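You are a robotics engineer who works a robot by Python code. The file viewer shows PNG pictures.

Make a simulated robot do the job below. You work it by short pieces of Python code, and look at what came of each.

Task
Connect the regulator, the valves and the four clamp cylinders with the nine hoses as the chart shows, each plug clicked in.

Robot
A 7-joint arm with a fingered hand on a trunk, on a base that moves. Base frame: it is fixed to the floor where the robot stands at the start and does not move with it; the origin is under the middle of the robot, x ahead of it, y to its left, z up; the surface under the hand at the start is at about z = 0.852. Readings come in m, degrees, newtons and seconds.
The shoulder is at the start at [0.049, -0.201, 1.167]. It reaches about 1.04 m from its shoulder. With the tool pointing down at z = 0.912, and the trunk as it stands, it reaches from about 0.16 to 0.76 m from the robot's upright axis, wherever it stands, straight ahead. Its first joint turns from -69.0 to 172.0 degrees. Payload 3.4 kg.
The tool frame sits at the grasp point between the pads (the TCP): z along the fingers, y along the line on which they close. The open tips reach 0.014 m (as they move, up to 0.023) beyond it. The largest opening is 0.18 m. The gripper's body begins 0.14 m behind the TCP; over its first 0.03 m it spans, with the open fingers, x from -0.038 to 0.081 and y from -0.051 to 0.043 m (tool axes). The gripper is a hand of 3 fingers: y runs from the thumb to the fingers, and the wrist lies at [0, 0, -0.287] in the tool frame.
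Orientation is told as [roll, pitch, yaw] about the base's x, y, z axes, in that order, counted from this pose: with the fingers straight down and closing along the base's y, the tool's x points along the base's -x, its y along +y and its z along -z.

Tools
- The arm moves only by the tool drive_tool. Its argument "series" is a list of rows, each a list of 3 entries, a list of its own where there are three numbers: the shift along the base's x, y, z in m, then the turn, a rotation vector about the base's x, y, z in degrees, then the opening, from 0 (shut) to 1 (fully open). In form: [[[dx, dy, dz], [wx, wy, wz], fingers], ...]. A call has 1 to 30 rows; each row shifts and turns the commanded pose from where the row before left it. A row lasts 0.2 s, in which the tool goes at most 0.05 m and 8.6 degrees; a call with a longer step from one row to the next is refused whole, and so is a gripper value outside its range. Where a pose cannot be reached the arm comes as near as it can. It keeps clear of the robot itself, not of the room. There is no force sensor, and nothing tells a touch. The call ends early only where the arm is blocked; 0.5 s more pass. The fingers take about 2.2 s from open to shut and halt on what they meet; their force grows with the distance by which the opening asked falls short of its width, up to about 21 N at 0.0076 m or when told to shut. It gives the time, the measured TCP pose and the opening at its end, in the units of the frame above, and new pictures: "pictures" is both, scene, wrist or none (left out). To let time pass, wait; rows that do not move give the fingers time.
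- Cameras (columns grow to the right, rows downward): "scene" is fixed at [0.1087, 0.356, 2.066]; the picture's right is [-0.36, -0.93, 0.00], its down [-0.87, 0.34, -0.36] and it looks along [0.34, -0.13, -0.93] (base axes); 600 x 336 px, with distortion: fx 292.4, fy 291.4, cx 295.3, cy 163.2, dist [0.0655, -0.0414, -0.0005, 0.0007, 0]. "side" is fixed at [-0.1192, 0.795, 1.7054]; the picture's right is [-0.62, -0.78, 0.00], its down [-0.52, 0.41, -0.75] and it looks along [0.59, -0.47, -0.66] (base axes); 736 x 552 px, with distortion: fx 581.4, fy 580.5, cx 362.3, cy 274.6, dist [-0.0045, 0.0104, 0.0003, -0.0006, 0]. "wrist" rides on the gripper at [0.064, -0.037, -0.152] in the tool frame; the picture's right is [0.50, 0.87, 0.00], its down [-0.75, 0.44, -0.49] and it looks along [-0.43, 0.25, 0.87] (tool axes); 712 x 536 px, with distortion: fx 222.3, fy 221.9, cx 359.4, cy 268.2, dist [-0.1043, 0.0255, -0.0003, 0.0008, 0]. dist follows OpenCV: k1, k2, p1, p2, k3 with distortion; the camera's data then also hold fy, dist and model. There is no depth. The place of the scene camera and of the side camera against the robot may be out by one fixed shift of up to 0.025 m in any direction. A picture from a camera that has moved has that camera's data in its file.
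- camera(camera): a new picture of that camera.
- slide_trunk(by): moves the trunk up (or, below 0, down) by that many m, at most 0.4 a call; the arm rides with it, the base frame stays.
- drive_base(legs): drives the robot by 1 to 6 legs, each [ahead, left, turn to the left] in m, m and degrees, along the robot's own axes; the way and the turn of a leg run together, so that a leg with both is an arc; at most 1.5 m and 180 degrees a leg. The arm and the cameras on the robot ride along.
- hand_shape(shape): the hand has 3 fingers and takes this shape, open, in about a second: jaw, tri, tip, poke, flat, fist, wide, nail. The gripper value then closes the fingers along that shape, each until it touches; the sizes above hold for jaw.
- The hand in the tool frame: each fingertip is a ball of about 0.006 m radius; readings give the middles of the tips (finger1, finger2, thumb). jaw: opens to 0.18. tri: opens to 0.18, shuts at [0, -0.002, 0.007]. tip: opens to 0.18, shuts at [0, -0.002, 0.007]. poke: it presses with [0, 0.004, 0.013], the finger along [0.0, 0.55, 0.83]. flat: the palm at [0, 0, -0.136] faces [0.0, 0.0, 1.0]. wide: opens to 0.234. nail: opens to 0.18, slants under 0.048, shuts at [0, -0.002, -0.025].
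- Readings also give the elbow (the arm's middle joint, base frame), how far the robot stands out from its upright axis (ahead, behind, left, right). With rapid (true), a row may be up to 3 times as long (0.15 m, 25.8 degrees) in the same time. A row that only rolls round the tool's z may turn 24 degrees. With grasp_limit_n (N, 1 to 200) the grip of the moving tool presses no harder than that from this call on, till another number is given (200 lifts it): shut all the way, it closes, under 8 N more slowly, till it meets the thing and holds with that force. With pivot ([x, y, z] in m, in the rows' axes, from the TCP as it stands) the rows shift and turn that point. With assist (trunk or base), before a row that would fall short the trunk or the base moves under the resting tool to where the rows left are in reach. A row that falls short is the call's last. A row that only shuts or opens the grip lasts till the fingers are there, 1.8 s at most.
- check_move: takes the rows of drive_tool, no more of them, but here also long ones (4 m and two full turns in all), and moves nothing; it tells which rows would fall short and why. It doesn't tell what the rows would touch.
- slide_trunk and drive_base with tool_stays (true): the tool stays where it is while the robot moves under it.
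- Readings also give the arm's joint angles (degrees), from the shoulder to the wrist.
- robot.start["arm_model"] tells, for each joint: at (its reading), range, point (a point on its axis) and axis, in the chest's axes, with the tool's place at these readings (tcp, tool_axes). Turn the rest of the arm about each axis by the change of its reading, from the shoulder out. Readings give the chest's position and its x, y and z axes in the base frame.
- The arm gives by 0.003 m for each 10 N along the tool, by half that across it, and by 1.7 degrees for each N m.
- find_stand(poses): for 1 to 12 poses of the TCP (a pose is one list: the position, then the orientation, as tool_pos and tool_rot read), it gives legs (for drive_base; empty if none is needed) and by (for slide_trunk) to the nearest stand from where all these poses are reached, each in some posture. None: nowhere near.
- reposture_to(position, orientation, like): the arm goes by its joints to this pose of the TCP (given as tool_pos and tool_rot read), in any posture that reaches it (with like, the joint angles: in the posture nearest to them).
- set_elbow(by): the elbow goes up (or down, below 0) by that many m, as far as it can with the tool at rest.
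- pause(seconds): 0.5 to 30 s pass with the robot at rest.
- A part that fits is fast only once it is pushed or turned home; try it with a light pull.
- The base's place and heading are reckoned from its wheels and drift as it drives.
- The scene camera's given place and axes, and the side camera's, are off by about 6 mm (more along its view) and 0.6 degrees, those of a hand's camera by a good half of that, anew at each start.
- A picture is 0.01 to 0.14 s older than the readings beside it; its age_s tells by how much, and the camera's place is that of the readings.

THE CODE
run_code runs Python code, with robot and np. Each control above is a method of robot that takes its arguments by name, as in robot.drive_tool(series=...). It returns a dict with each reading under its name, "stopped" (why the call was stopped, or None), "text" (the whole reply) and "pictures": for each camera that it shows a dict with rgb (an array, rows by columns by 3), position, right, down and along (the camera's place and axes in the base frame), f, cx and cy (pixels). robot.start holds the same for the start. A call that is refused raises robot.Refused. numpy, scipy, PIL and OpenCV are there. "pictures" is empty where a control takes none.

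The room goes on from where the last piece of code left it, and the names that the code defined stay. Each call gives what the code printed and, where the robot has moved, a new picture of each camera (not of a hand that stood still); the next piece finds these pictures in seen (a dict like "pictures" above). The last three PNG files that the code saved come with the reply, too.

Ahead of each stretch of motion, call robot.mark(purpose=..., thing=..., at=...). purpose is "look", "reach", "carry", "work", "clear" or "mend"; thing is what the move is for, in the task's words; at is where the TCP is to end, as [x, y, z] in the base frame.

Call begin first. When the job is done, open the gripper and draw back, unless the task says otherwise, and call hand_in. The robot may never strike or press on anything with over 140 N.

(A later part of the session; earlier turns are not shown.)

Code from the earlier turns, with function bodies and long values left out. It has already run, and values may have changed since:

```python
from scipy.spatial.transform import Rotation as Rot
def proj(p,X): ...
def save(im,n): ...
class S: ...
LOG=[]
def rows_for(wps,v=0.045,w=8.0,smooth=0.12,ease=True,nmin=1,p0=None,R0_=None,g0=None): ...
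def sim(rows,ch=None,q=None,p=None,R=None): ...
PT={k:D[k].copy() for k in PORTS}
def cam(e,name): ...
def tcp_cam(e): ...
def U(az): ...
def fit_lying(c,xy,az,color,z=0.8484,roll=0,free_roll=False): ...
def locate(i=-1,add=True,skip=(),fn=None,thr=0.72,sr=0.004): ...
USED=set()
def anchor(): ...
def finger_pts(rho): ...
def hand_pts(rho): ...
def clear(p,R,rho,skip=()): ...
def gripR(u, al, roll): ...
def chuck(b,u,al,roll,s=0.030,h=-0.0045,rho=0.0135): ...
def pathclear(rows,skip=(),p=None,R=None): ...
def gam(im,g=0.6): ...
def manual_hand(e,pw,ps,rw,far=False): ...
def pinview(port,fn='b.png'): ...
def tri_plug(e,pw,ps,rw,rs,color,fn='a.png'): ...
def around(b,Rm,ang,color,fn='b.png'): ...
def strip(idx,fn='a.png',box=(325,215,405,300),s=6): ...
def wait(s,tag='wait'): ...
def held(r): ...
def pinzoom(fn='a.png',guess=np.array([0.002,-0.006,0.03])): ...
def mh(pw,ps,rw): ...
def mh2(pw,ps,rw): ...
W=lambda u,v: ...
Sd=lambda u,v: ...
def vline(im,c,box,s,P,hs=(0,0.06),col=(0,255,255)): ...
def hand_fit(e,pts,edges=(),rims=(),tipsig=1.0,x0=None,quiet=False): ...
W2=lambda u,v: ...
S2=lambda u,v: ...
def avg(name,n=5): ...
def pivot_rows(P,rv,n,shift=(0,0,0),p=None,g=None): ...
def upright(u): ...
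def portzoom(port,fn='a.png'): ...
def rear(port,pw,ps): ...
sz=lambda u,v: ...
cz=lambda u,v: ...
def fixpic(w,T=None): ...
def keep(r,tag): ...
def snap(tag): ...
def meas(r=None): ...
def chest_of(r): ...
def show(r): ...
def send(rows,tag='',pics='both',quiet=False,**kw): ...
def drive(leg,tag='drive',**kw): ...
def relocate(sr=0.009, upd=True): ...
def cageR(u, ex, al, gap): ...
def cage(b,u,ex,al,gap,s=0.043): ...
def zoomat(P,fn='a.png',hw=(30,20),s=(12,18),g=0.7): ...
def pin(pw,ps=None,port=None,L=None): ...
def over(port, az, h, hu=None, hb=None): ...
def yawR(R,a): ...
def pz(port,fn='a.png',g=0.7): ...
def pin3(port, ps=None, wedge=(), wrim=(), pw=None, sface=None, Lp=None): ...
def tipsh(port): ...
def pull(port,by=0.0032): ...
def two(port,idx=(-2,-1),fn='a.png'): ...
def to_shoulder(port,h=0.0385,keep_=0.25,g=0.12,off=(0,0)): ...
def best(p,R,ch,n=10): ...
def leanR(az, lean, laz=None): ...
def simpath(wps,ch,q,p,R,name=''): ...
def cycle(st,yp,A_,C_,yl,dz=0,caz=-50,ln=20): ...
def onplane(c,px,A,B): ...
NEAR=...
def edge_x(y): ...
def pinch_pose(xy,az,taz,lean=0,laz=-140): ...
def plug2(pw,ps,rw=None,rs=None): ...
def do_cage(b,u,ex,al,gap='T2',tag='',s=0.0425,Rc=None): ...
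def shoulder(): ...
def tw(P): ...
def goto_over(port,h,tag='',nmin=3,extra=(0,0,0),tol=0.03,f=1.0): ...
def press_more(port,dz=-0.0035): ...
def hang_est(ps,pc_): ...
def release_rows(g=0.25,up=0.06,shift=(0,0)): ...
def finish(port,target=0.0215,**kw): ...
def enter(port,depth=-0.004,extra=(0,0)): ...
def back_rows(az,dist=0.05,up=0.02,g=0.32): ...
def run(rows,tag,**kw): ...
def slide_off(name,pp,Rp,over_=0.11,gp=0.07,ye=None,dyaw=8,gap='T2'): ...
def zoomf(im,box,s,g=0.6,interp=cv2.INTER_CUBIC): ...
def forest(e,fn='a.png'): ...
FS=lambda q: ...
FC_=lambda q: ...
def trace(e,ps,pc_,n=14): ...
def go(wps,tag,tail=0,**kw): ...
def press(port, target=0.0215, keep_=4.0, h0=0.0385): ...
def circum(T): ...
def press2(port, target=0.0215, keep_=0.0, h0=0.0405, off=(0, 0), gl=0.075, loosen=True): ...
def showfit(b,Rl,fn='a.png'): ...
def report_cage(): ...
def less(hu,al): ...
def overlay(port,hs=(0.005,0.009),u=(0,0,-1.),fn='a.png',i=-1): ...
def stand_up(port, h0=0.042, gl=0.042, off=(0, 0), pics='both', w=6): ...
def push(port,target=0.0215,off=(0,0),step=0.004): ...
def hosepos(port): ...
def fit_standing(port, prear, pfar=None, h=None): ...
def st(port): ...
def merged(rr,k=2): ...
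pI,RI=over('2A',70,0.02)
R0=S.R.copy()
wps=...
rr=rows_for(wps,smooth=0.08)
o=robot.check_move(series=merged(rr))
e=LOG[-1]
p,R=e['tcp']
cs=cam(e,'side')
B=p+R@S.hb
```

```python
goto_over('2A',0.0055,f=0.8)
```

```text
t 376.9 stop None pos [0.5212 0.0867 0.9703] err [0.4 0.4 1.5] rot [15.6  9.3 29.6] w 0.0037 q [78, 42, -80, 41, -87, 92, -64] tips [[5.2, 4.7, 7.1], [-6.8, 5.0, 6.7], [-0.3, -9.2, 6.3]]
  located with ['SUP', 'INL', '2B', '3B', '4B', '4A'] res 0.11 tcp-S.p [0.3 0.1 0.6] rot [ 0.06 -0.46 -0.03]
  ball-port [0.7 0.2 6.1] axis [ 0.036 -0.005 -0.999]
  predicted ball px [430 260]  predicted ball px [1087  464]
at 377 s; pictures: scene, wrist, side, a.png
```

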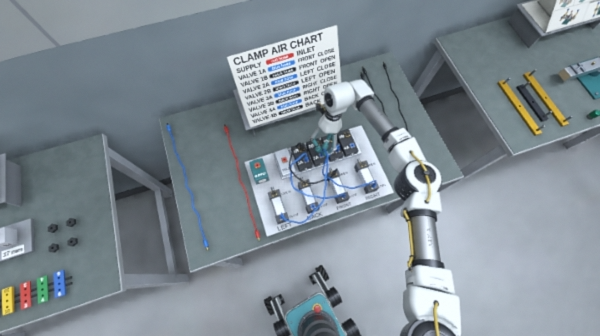

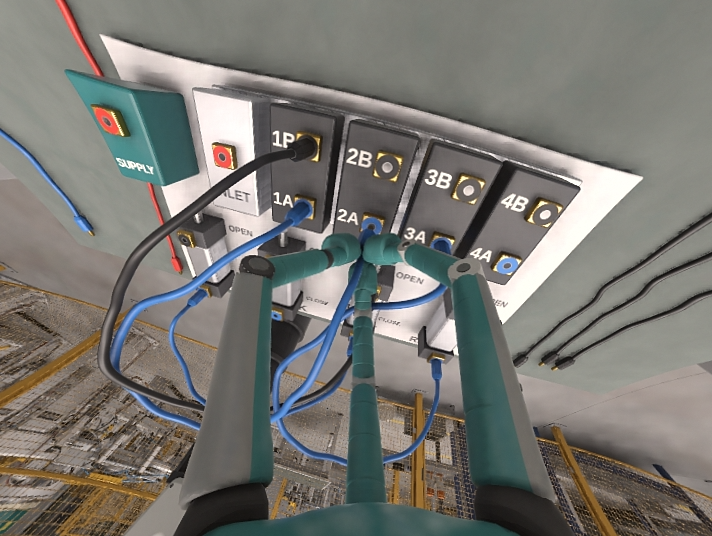

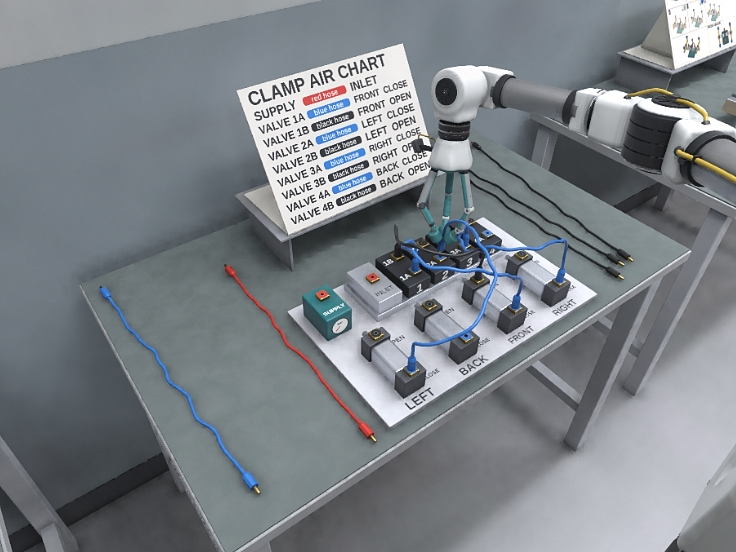

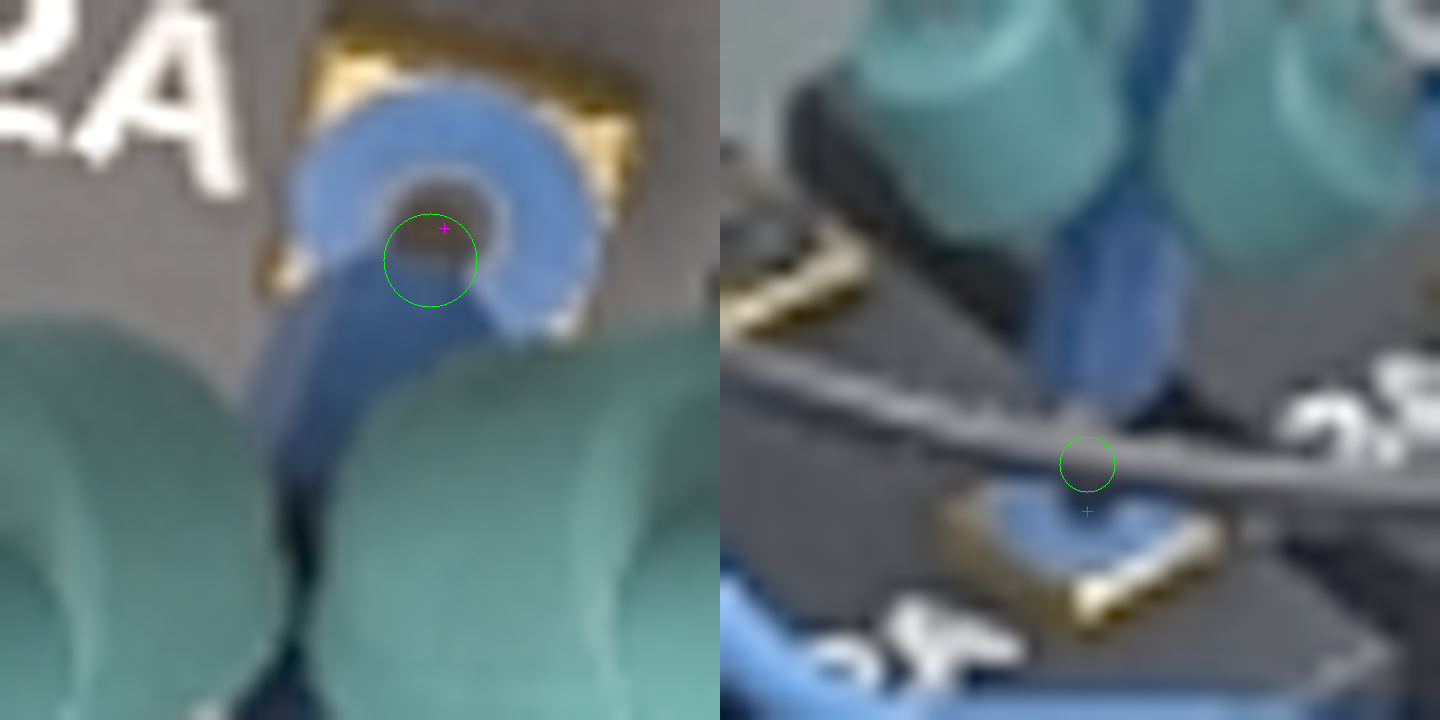

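```python
robot.mark(purpose='work',thing='press blue plug into valve 2A',at=(PT['2A']+[0,0,0.038]).tolist())
give=enter('2A',depth=-0.005)
if give<0.003: stand_up('2A',h0=0.0405,gl=0.085); overlay('2A',fn='b.png'); portzoom('2A')
```

```text
located with ['SUP', 'INL', '2B', '3B', '4B', '4A'] res 0.12 tcp-S.p [0.1 0.8 1.7] rot [-0.06  0.03  0.01]
  entered: ball-port [ 0.   0.7 -3.3] give 1.7
  located with ['SUP', 'INL', '3B', '4B', 'LO'] res 0.19 tcp-S.p [-0.1  0.4  0.6] rot [0.17 0.1  0.08]
  upright: tips [-0.1  0.  41.1] z [-0.001  0.004 -1.   ] circ [-0.8  0.1] 14.7
  tips-port [[8.6, -11.0, 41.0], [-15.3, -3.0, 39.6], [5.2, 13.5, 41.0]]
at 380 s; pictures: scene, wrist, side, b.png, a.png
```

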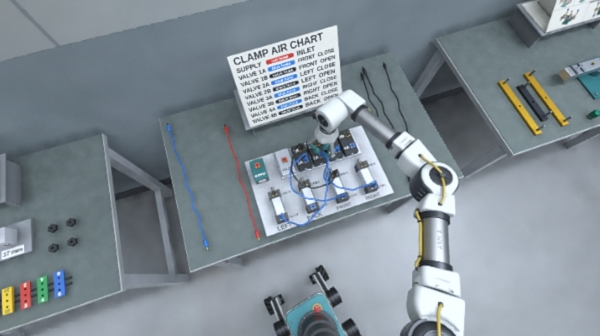

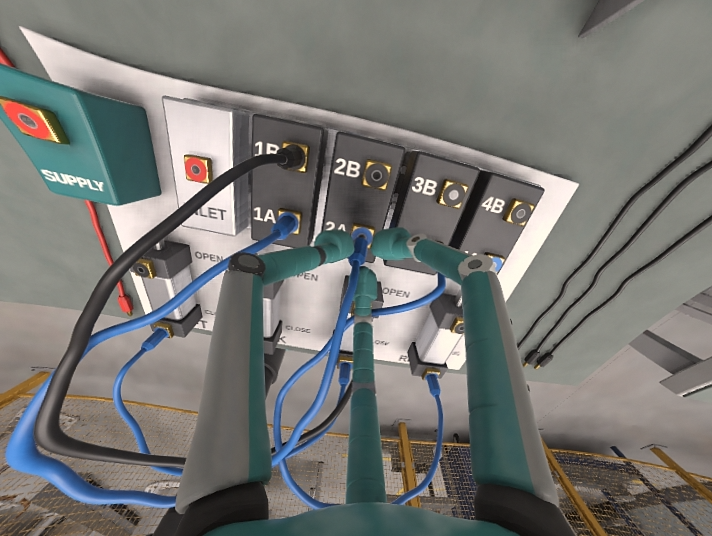

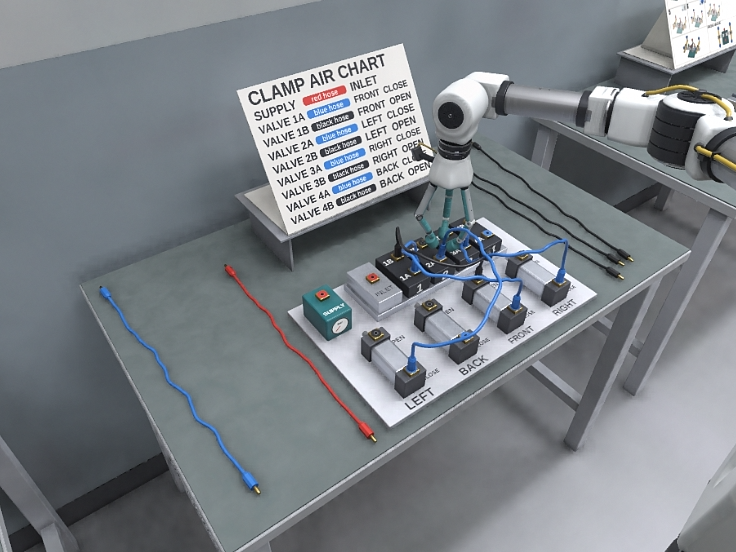

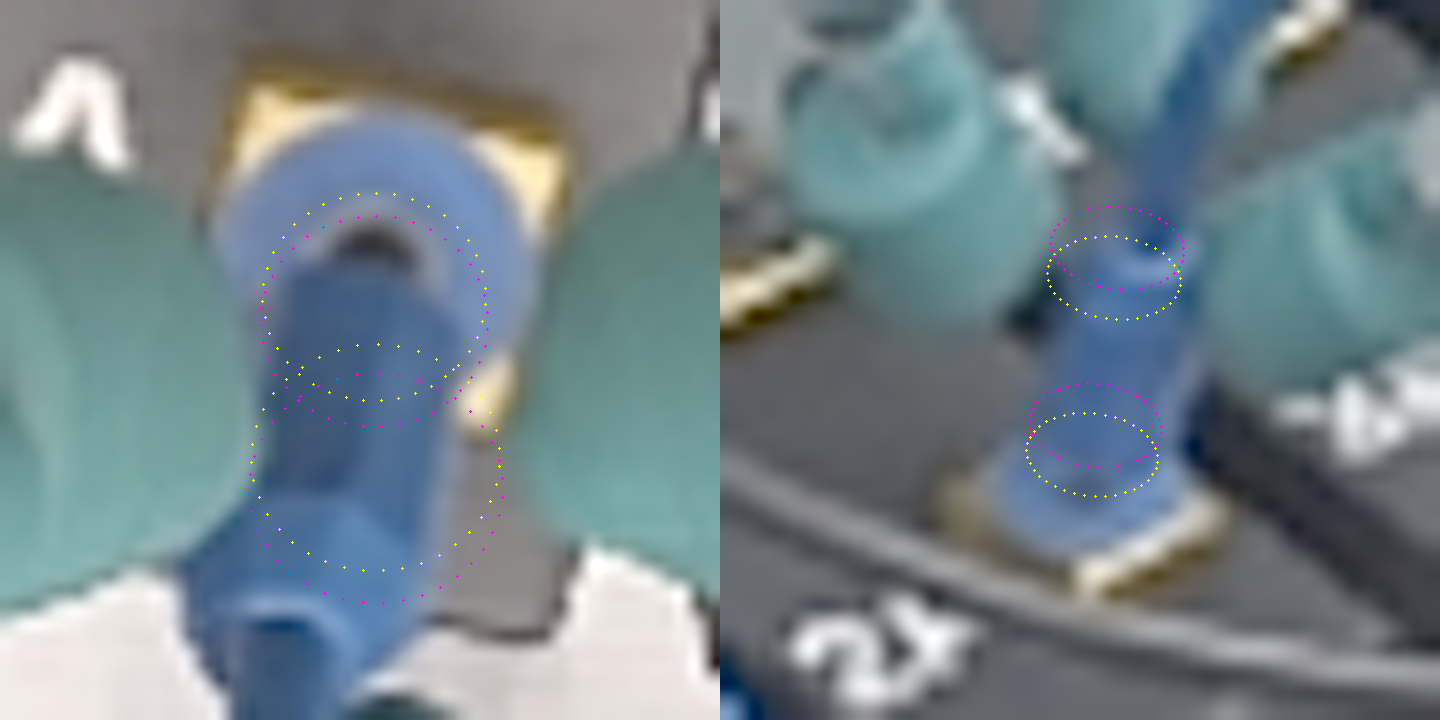

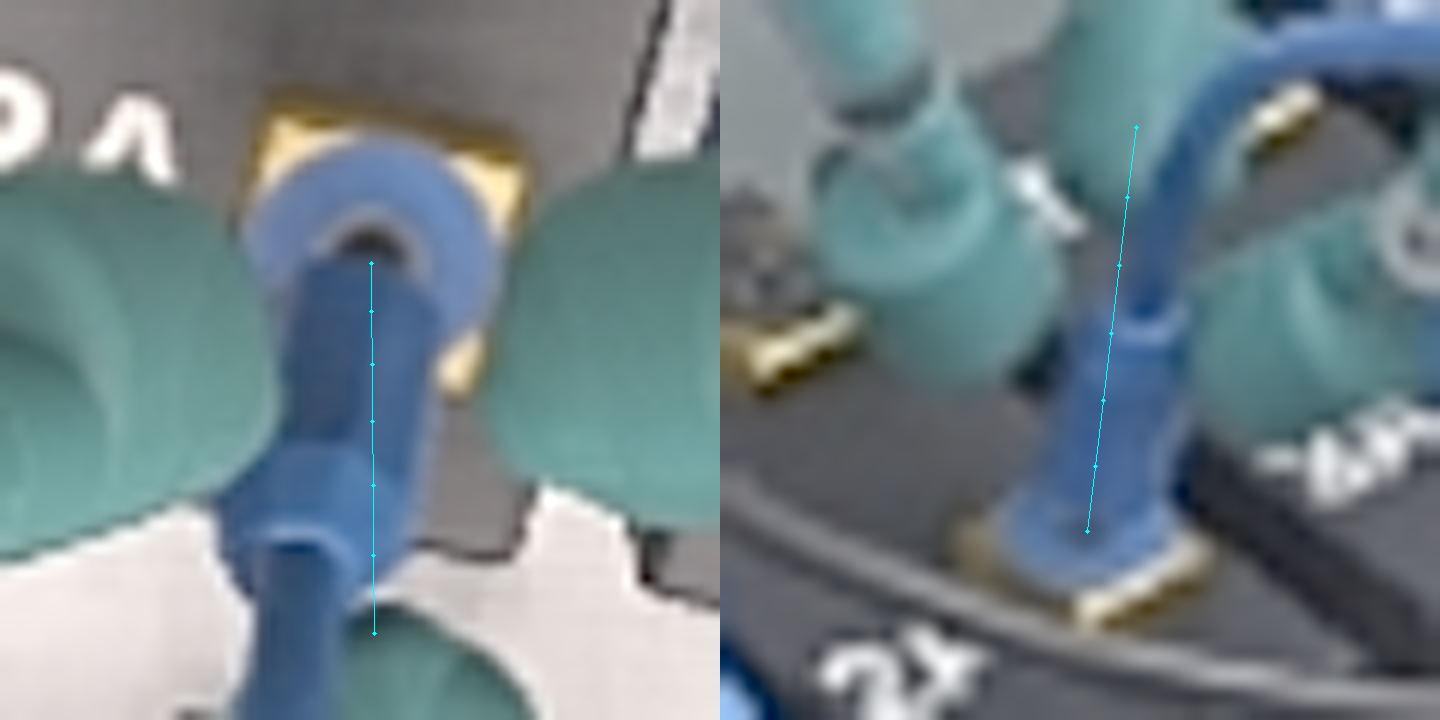

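```python
B=rear('2A',(298,568),(1148,314)); fit_standing('2A',(298,568),(350,260),h=9)
```

```text
rear-port [-7.7  3.4 39.2] [[0.4, 0.4], [-0.2, 0.1]]
  face 9.2 rear-port [-7.9  3.7 38.3] res [-0.   0.  -0.2  0.1]
at 380 s; pictures: none, as the robot has not moved
```

```python
def grab_rear(port,B,up=0.0025,lead=0.0003):
    c=tipsh(port)*1e-3; t=(B-PT[port]); n=np.linalg.norm(t[:2]); d=t+np.r_[t[:2]/n*lead,up]-c
    rows=[[d.tolist(),[0,0,0],S.g]]+[[[0,0,0],[0,0,0],S.g]]*int(np.linalg.norm(d)>0.003)+[[[0,0,0],[0,0,0],0.005]]
    send(rows,'close '+port,quiet=True,pics='wrist'); st(port)
def to_axis(port,dz=-0.006,bias=0.0):
    c=hosepos(port); n=max(1,int(np.ceil(np.linalg.norm(c[:2])/0.005)))
    send([[[-c[0]/n,-c[1]/n,0],[0,0,0],0.005]]*n+[[[0,0,dz/2],[0,0,0],0.005]]*2,'press '+port+' a',quiet=True); st(port)
grab_rear('2A',B)
cc,rr_=circum(S.r['fingertips'])
if np.linalg.norm(cc)<0.0042 and 0.0075<rr_<0.0098: to_axis('2A',dz=-0.007)
else: snap('look'); locate(skip=('2A',))
overlay('2A')
```

```text
located with ['SUP', 'INL', '2B', '3B', '4B', '4A', 'LO'] res 0.24 tcp-S.p [-1.   0.3  1.8] rot [0.2  0.2  0.05]
  hose [-9.4  3.1 42.5] tips [-8.9  3.5 42.8] give 1.8 [[6.9, 4.2, 6.7], [-7.8, 3.7, 7.2], [0.5, -7.6, 8.1]] circ [-0.3  0.5] 8.1
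  located with ['SUP', 'INL', '2B', '3B', '4B', '4A', 'LO'] res 0.15 tcp-S.p [-0.4  1.3  4.5] rot [0.25 0.16 0.05]
  hose [ 0.7  1.6 38.6] tips [ 1.1  1.3 38.5] give 4.5 [[7.2, 2.4, 7.1], [-6.9, 4.7, 7.0], [0.2, -8.1, 6.4]] circ [-0.4 -0.1] 8.0
at 383 s; pictures: scene, wrist, side, a.png
```

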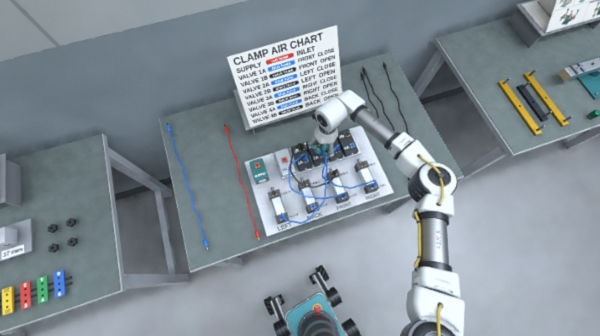

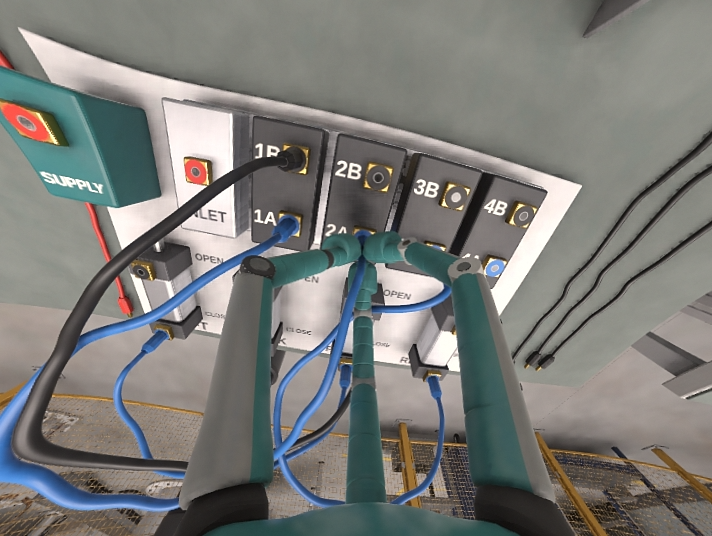

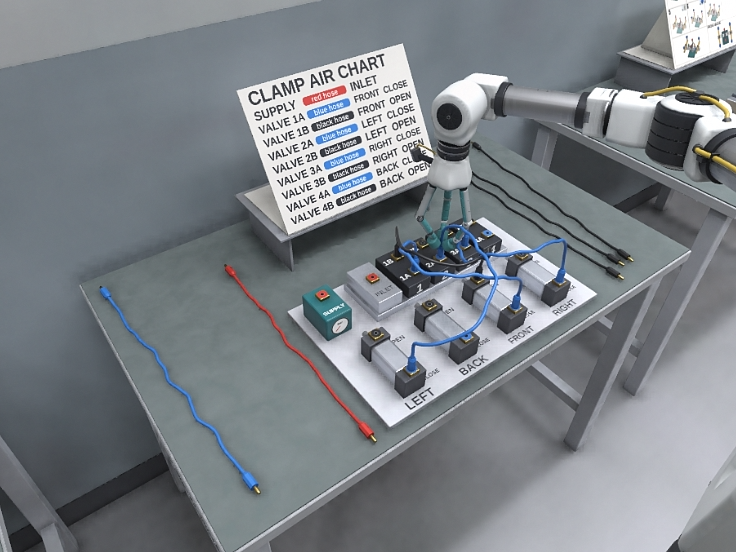

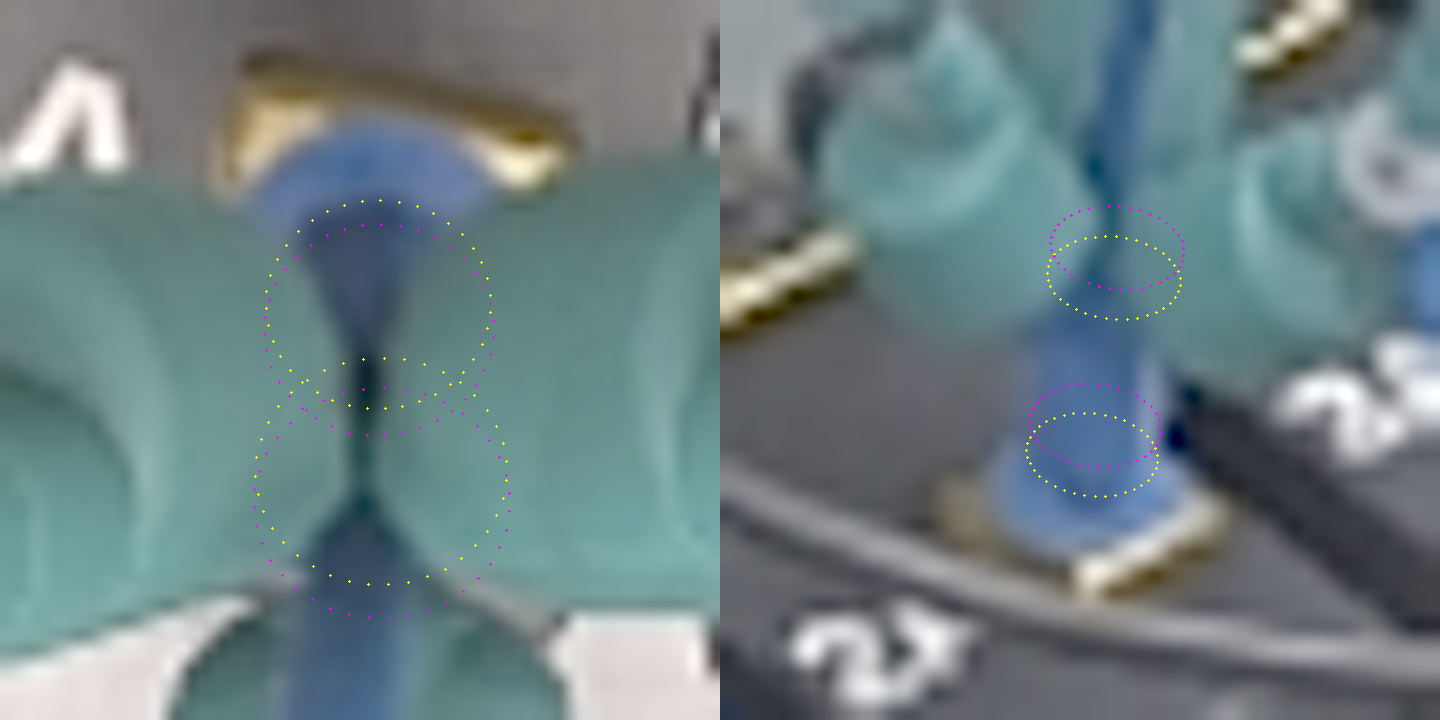

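```python
def through(port,target=0.022,pull_=True):
    c=hosepos(port); t=tipsh(port)[2]*1e-3-S.defl; dz=target-t; n=max(2,int(np.ceil(-dz/0.004))); lat=-np.clip(c[:2],-0.002,0.002)*0.75
    send([[[lat[0],lat[1],dz/n],[0,0,0],0.005]]+[[[0,0,dz/n],[0,0,0],0.005]]*(n-1),'press '+port+' b',quiet=True); st(port); overlay(port,hs=(0,0.005),fn='b.png')
    if pull_ and 28.5<hosepos(port)[2]*1e3<33.3:
        robot.mark(purpose='work',thing='light pull on the plug in '+port,at=(PT[port]+[0,0,0.042]).tolist())
        pull(port,by=0.0045); print((np.array(S.r['fingertips'])*1e3).round(1).tolist()); overlay(port,hs=(0,0.005))
through('2A')
```

```text
located with ['INL', '2B', '3B', '4B', '4A', 'LO'] res 0.19 tcp-S.p [0.2 1.6 9.1] rot [0.11 0.3  0.07]
  hose [-0.   0.1 31.5] tips [ 1.2  0.4 31.1] give 9.1 [[7.1, 4.3, 6.7], [-8.7, 5.3, 6.7], [0.2, -8.1, 6.4]] circ [-1.1  0.7] 8.9
  located with ['INL', '2B', '3B', '4B', '4A', 'LO'] res 0.27 tcp-S.p [-0.1  0.1 -3.1] rot [-0.08  0.54  0.07]
  pulled: tips [ 0.8 -1.1 33.5] give -3.1 mm
[[7.0, 2.5, 7.5], [-7.4, 4.3, 7.6], [-0.6, -9.0, 8.0]]
at 385 s; pictures: scene, wrist, side, b.png, a.png
```

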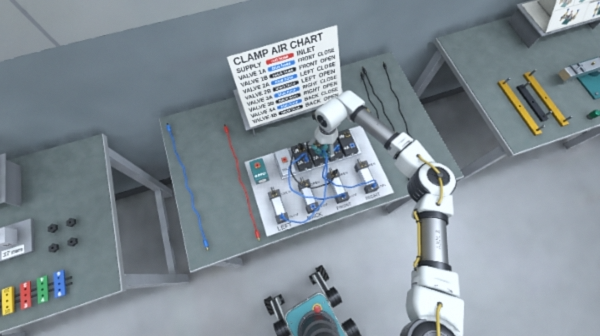

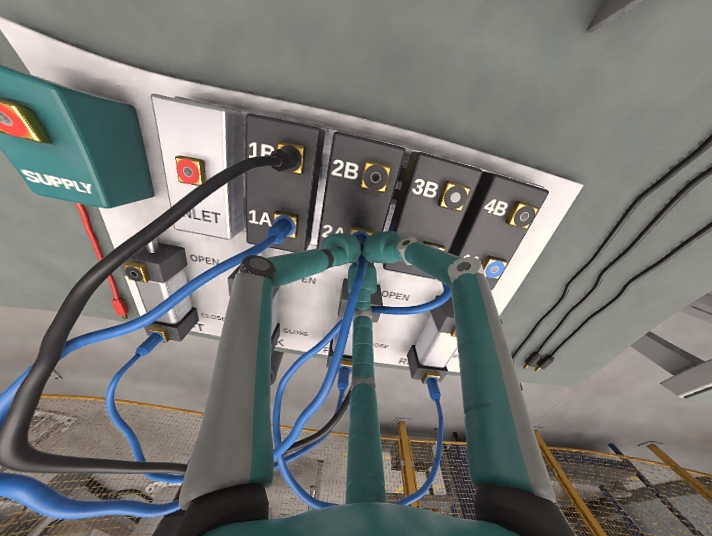

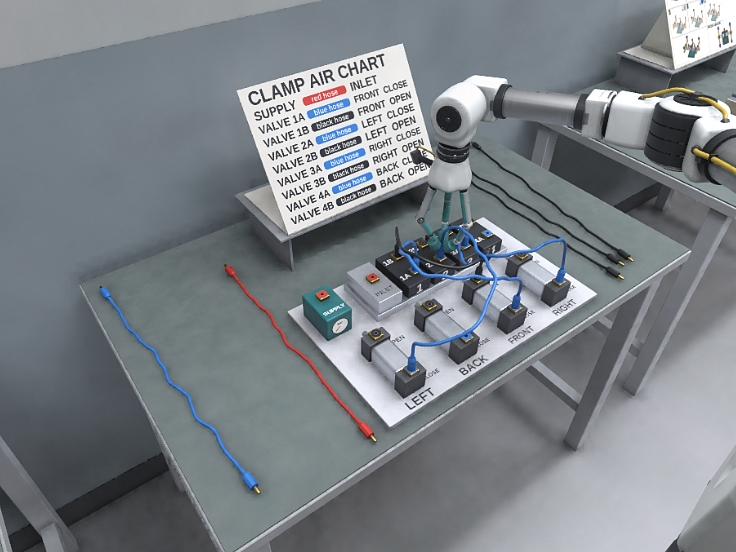

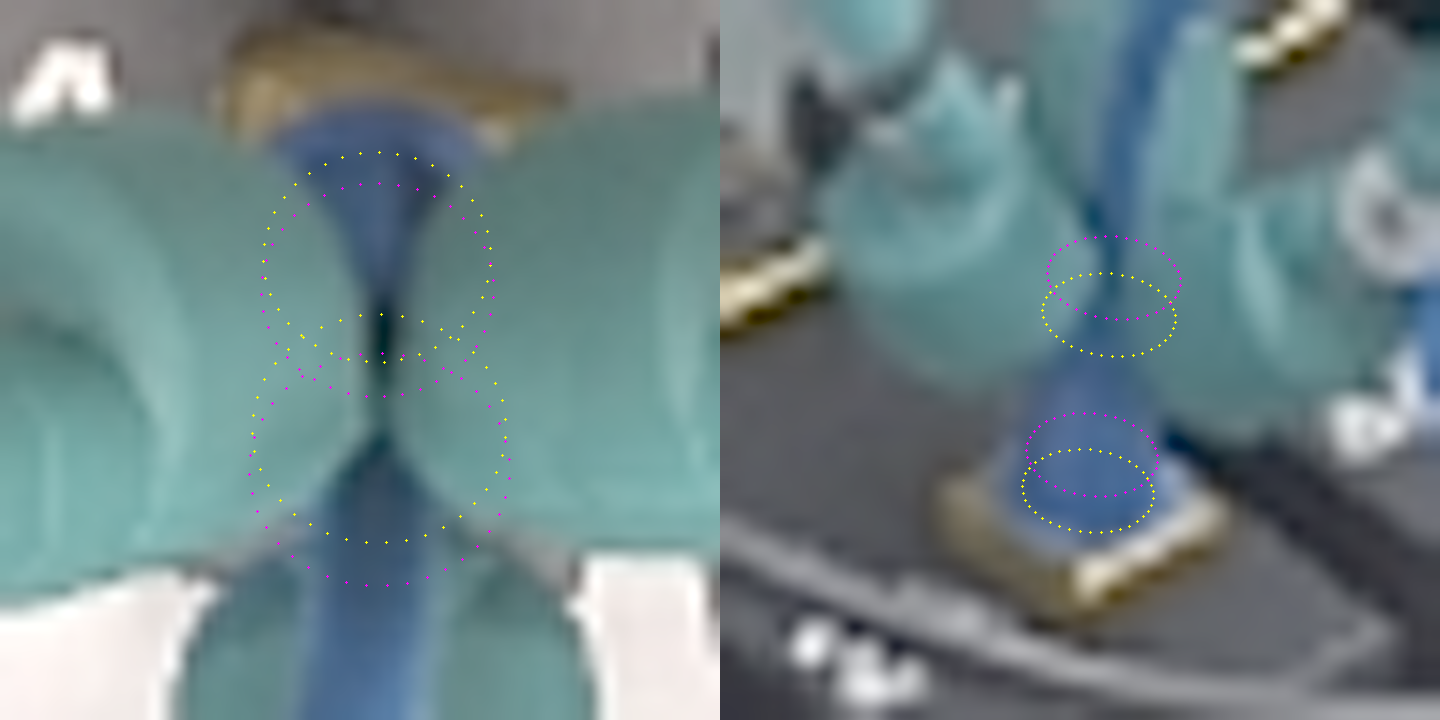

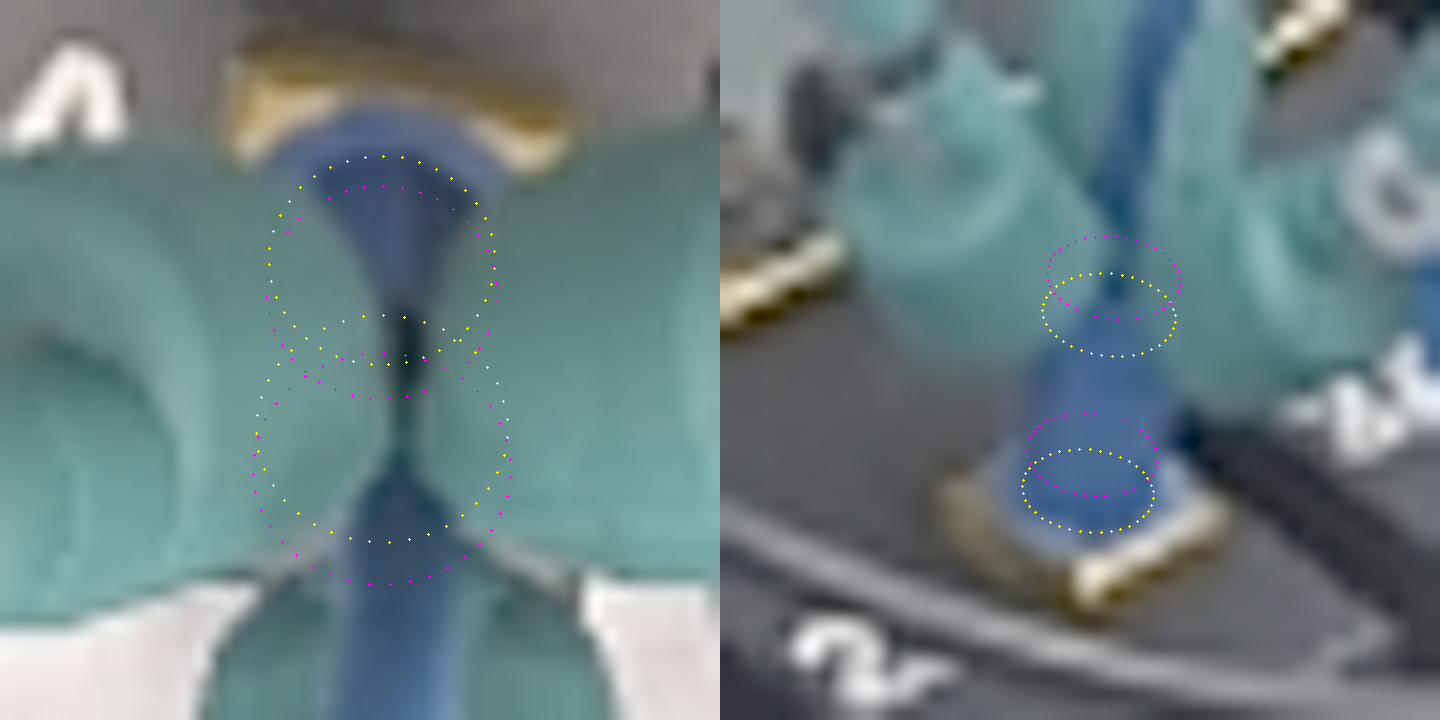

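```python
USED.add('2A'); anchor()
xy=np.array(NEAR['b4'][0]); az=NEAR['b4'][1]
pp,Rp=pinch_pose(xy,az,-82)
rows,p1,w1=back_rows(335,0.04,up=0.035,g=0.28)
R0=S.R.copy()
wps=[w1,((0.565,0.085,1.13),R0,0.25),((0.53,0.20,1.19),yawR(R0,-30),0.2),((0.43,0.48,1.12),yawR(R0,-100),0.17),(pp+[0.005,-0.02,0.08],Rp,0.17),(pp+[0,0,0.035],Rp,0.17,0.02)]
rr=rows+rows_for(wps,p0=p1,g0=0.28,smooth=0.08)
pathclear(rr); sim(rr); o=robot.check_move(series=merged(rr)+[[[0,0,-0.035],[0,0,0],0.1]]); print(len(rr),o['text'][:400])
if 'every row' in o['text']:
    robot.mark(purpose='clear',thing='blue plug in 2A',at=[0.565,0.085,1.13])
    send(rr[:9],'',pics=None,quiet=True)
    robot.mark(purpose='reach',thing='near plug of the last blue hose',at=pp.tolist())
    send(rr[9:],'above b4'); locate(); e=LOG[-1]
    b,Rl,azl=fit_lying(e['cam'],xy,az,'b',z=0.8476); print(b,azl); showfit(b,Rl); forest(e,'b.png')
```

```text
least clearance 26.5 mm ('p2A', 0) row 0 of 31
sim n 31 q [  78.  -16. -102.   36.  -90.   76.  142.] worst 0.0001 margin 7 elbow [0.22 0.34 1.26]
31 every row is in reach
fingertips at the last pose, as now bent (base frame): [[0.349, 0.656, 0.851], [0.363, 0.659, 0.851], [0.357, 0.645, 0.85]]
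t 391.9 stop None pos [0.3556 0.6545 0.8906] err [-1.   0.4  2. ] rot [  0.1  -0.  160. ] w 0.0310 q [73, -14, -86, 39, -107, 82, 143] tips [[19.2, 10.9, 7.1], [-20.0, 10.1, 7.0], [0.3, -22.3, 8.2]]
  located: too few ports
[0.3323 0.6506 0.8476] 183.2995702103139
at 392 s; pictures: scene, wrist, side, a.png, b.png
```

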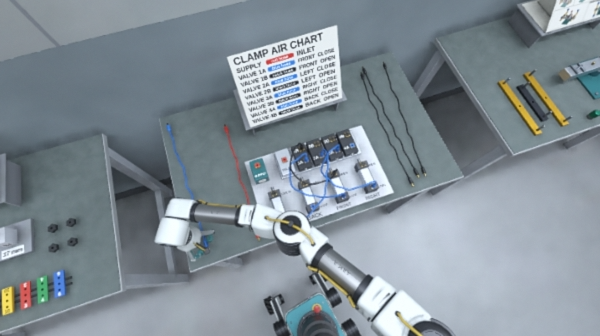

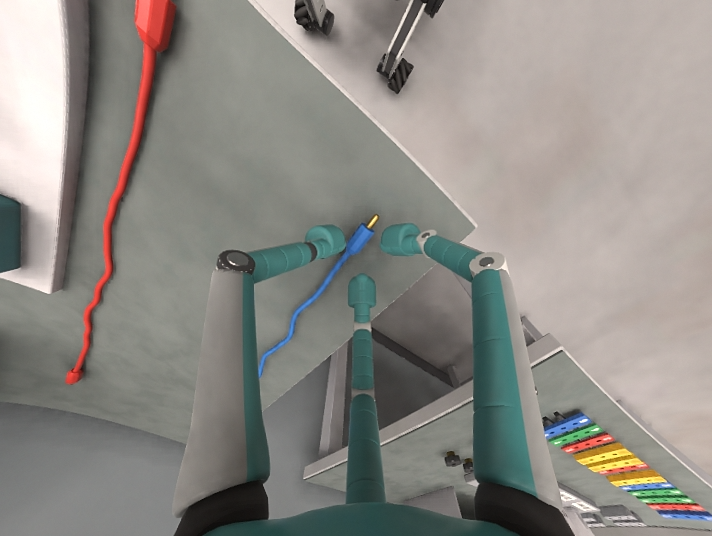

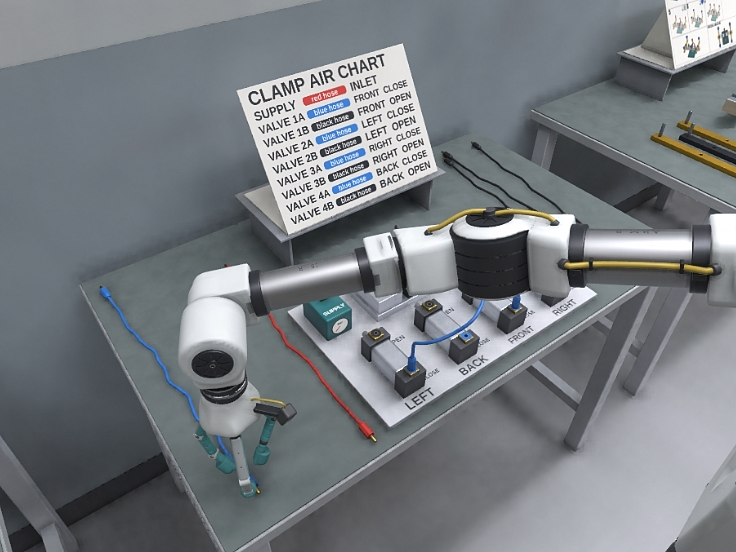

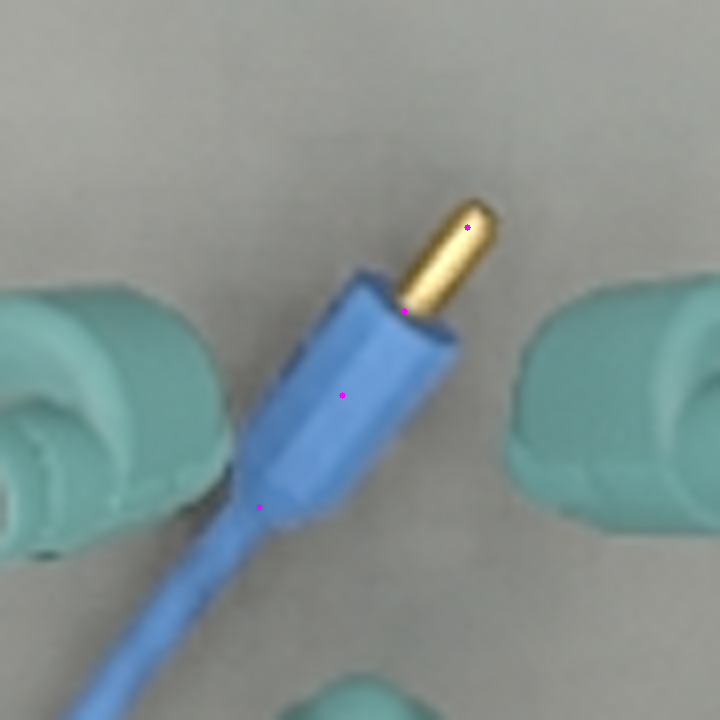

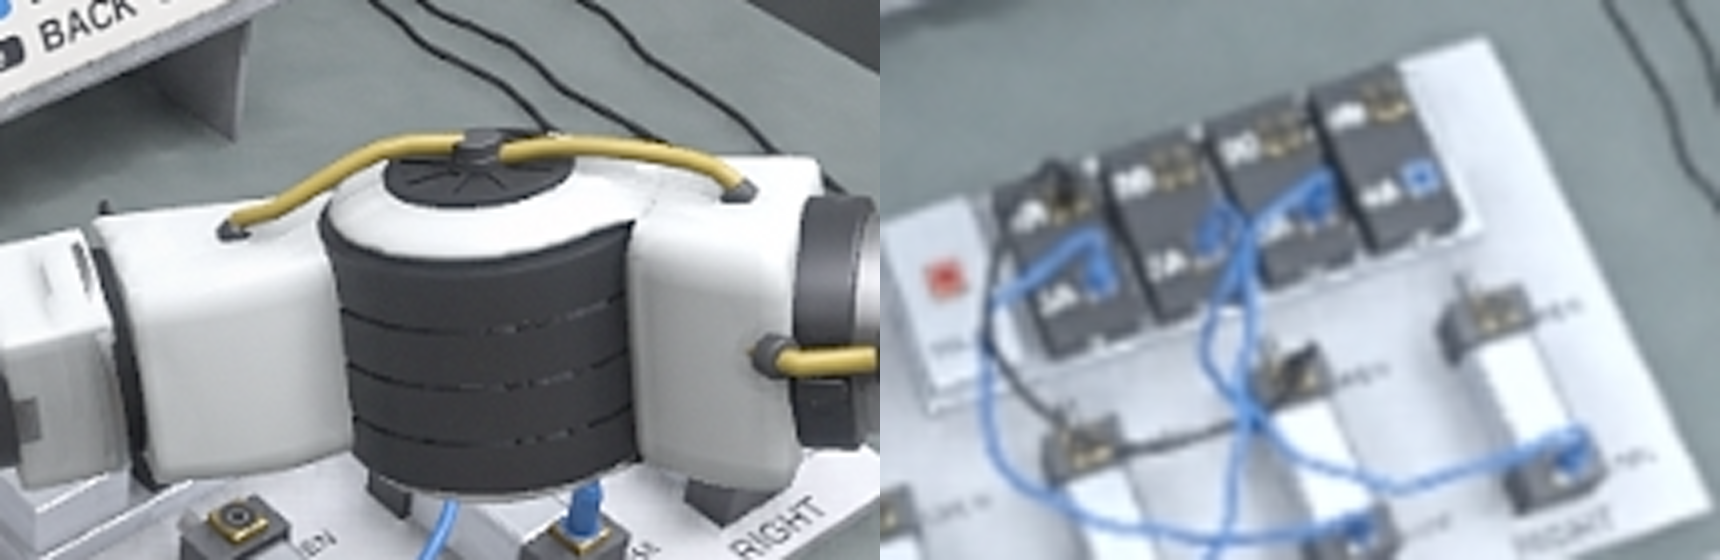

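```python
anchor(); pp,Rp=pinch_pose(b[:2],azl,-82)
robot.mark(purpose='reach',thing='near plug of the last blue hose',at=pp.tolist())
def slide_off(name,pp,Rp,over_=0.12,gp=0.07,ye=None,dyaw=8,gap='T2',via=None,al=26,az=180):
    ye=pp[1] if ye is None else ye
    rows=rows_for([(pp+[0,0,0.001],Rp,0.17,0.014)],nmin=3)+[[[0,0,0],[0,0,0],0.12],[[0,0,0],[0,0,0],gp]]
    send(rows,'pinch '+name,pics=None)
    end=np.array([edge_x(ye)-over_+0.0245,ye,pp[2]+0.003])
    robot.mark(purpose='carry',thing='slide hose end over the table edge',at=end.tolist())
    wps=[(pp+[-0.010,0.012*(ye-pp[1])/0.2,0.005],Rp,gp,0.012)]+([(np.r_[via,pp[2]+0.005],yawR(Rp,dyaw),gp,0.035)] if via is not None else [])+[(end,yawR(Rp,dyaw),gp,0.035)]
    send(rows_for(wps),'dragged '+name,pics='wrist',quiet=True)
    pit=np.radians(44+(over_-0.11)*600); u=np.cos(pit)*U(az)-[0,0,np.sin(pit)]; b=np.array([edge_x(ye)-0.086,ye-0.003,0.777-(over_-0.11)*1.2]); pc,Rc=cage(b,u,-U(az),al,gap)
    robot.mark(purpose='reach',thing='plug at its shoulder',at=pc.tolist())
    rows=[[[0,0,0],[0,0,0],0.2]]+rows_for([(pc+[-0.008,0,0.03],Rc,0.2)],v=0.015,g0=0.2)+[[[0,0,0],[0,0,0],0.2]]*2
    pathclear(rows)
    send(rows,'drooped '+name); e=LOG[-1]; e['cam']=cam(e,'wrist'); e['tcp']=tcp_cam(e); zoomat(b-0.025*u,hw=(45,30),s=(8,12))
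slide_off('b4',pp,Rp,over_=0.122,ye=0.515,dyaw=14,via=(0.29,0.555),az=190)
```

```text
t 395.4 stop None pos [0.356  0.6561 0.8536] err [-0.4  1.2 -1. ] rot [ -0.   -0.1 160.1] w 0.0187 q [70, -16, -88, 34, -108, 78, 141] tips [[2.4, 2.1, 1.8], [-3.4, 4.0, 3.2], [-0.2, -13.4, 5.2]]
  least clearance 27.5 mm ('table', 56) row 4 of 7
t 400.8 stop None pos [0.2001 0.519  0.8321] err [-2.   2.  -0.8] rot [ 35.1   6.  155.7] w 0.0355 q [66, 9, -94, 78, -100, 83, 128] tips [[20.8, 12.1, 6.7], [-21.3, 11.6, 7.2], [0.4, -25.5, 6.9]]
at 401 s; pictures: scene, wrist, side, a.png
```

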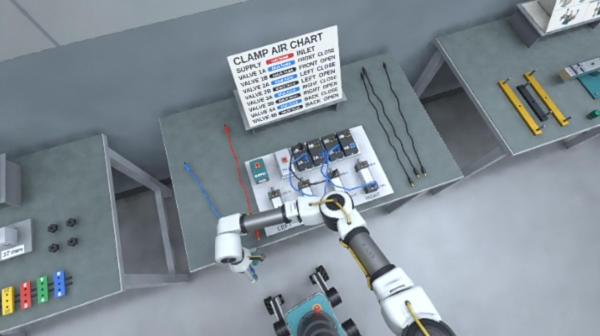

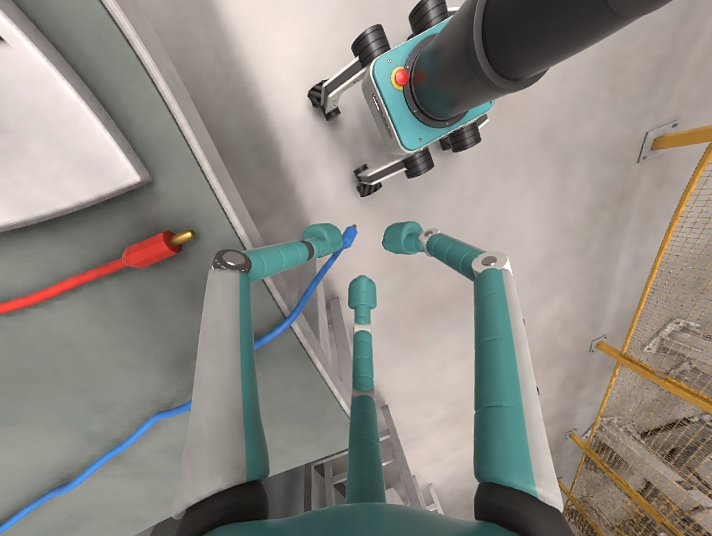

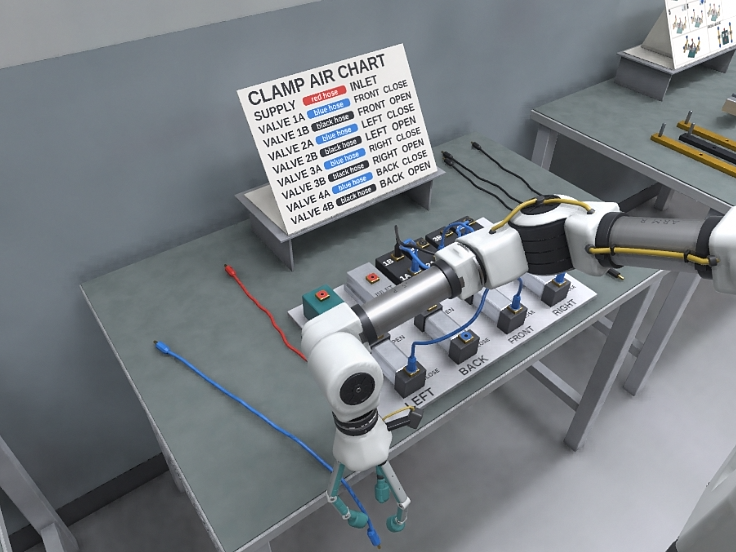

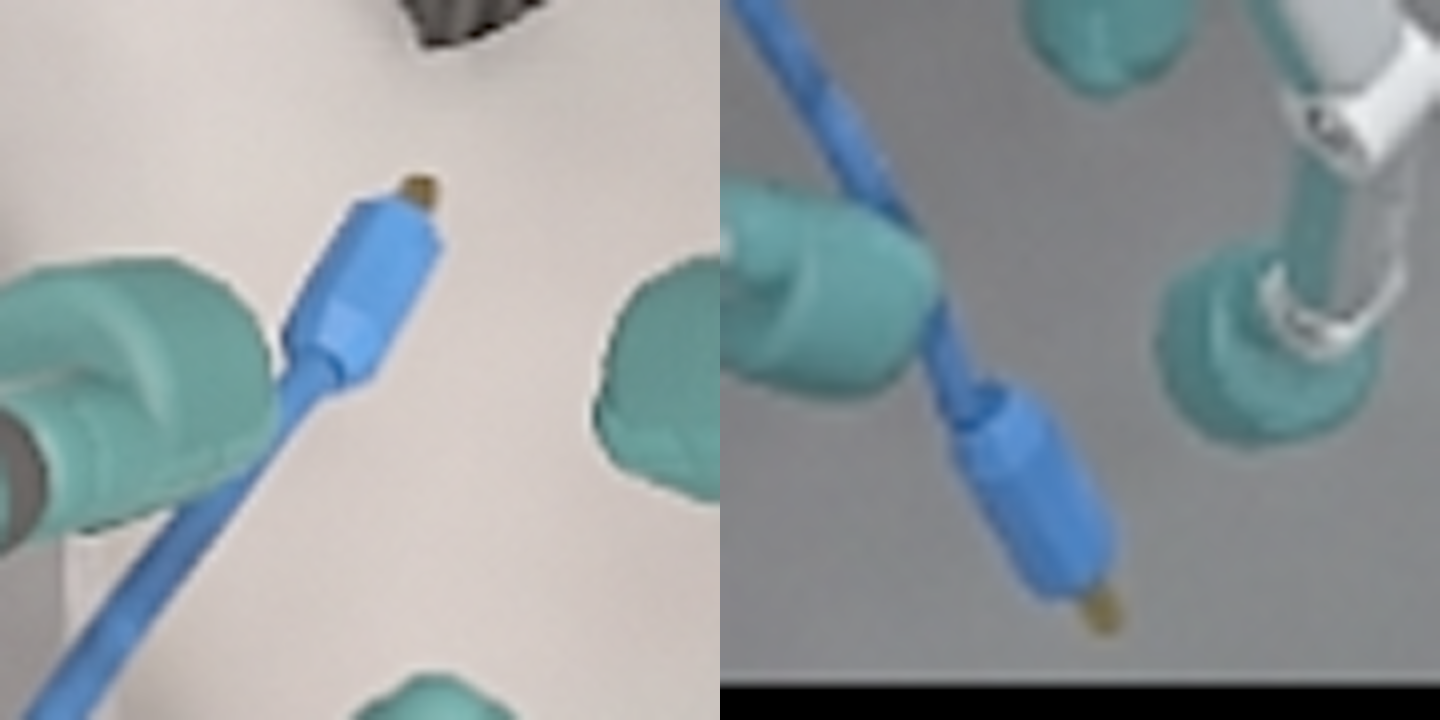

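```python
S.az0,S.pit0=190,55
bh,uh=plug2((421,193),(1105,615),rw=(318,368),rs=(974,407))
e=LOG[-1]; p,R=e['tcp']; print(R.T@(bh-p),R.T@uh, np.degrees(np.arccos(R[:,2]@uh)))
azp=np.degrees(np.arctan2(uh[1],uh[0]))
pc,Rc=cage(bh,uh,-U(azp),20,'T2',s=0.0445); print(clear(pc,Rc,0.02), np.degrees(Rot.from_matrix(Rc@S.R.T).magnitude()))
```

```text
ball [0.181  0.5125 0.7279] az 198 pitch 54 res [-5.3, 8.4, 13.6, 3.4, -2.1, 3.6, 5.8, 1.4, 0.1, -0.0]
[-0.0003 -0.0037  0.1075] [0.3866 0.1232 0.914 ] 23.941122772323954
(np.float64(-0.00726322358314168), 'table', 64) 8.46834659798212
at 401 s; pictures: none, as the robot has not moved
```

```python
e=snap('drooped b4 again'); e['cam']=cam(e,'wrist'); e['tcp']=tcp_cam(e); zoomat(bh-0.03*uh,hw=(45,30),s=(8,12)); print([(k,v.get('age_s')) for k,v in e['pics'].items()])
save(e['pics']['side']['rgb'],'b.png')
```

```text
[('side', 0.096), ('scene', 0.08), ('wrist', 0.044)]
at 403 s; pictures: a.png, b.png
```

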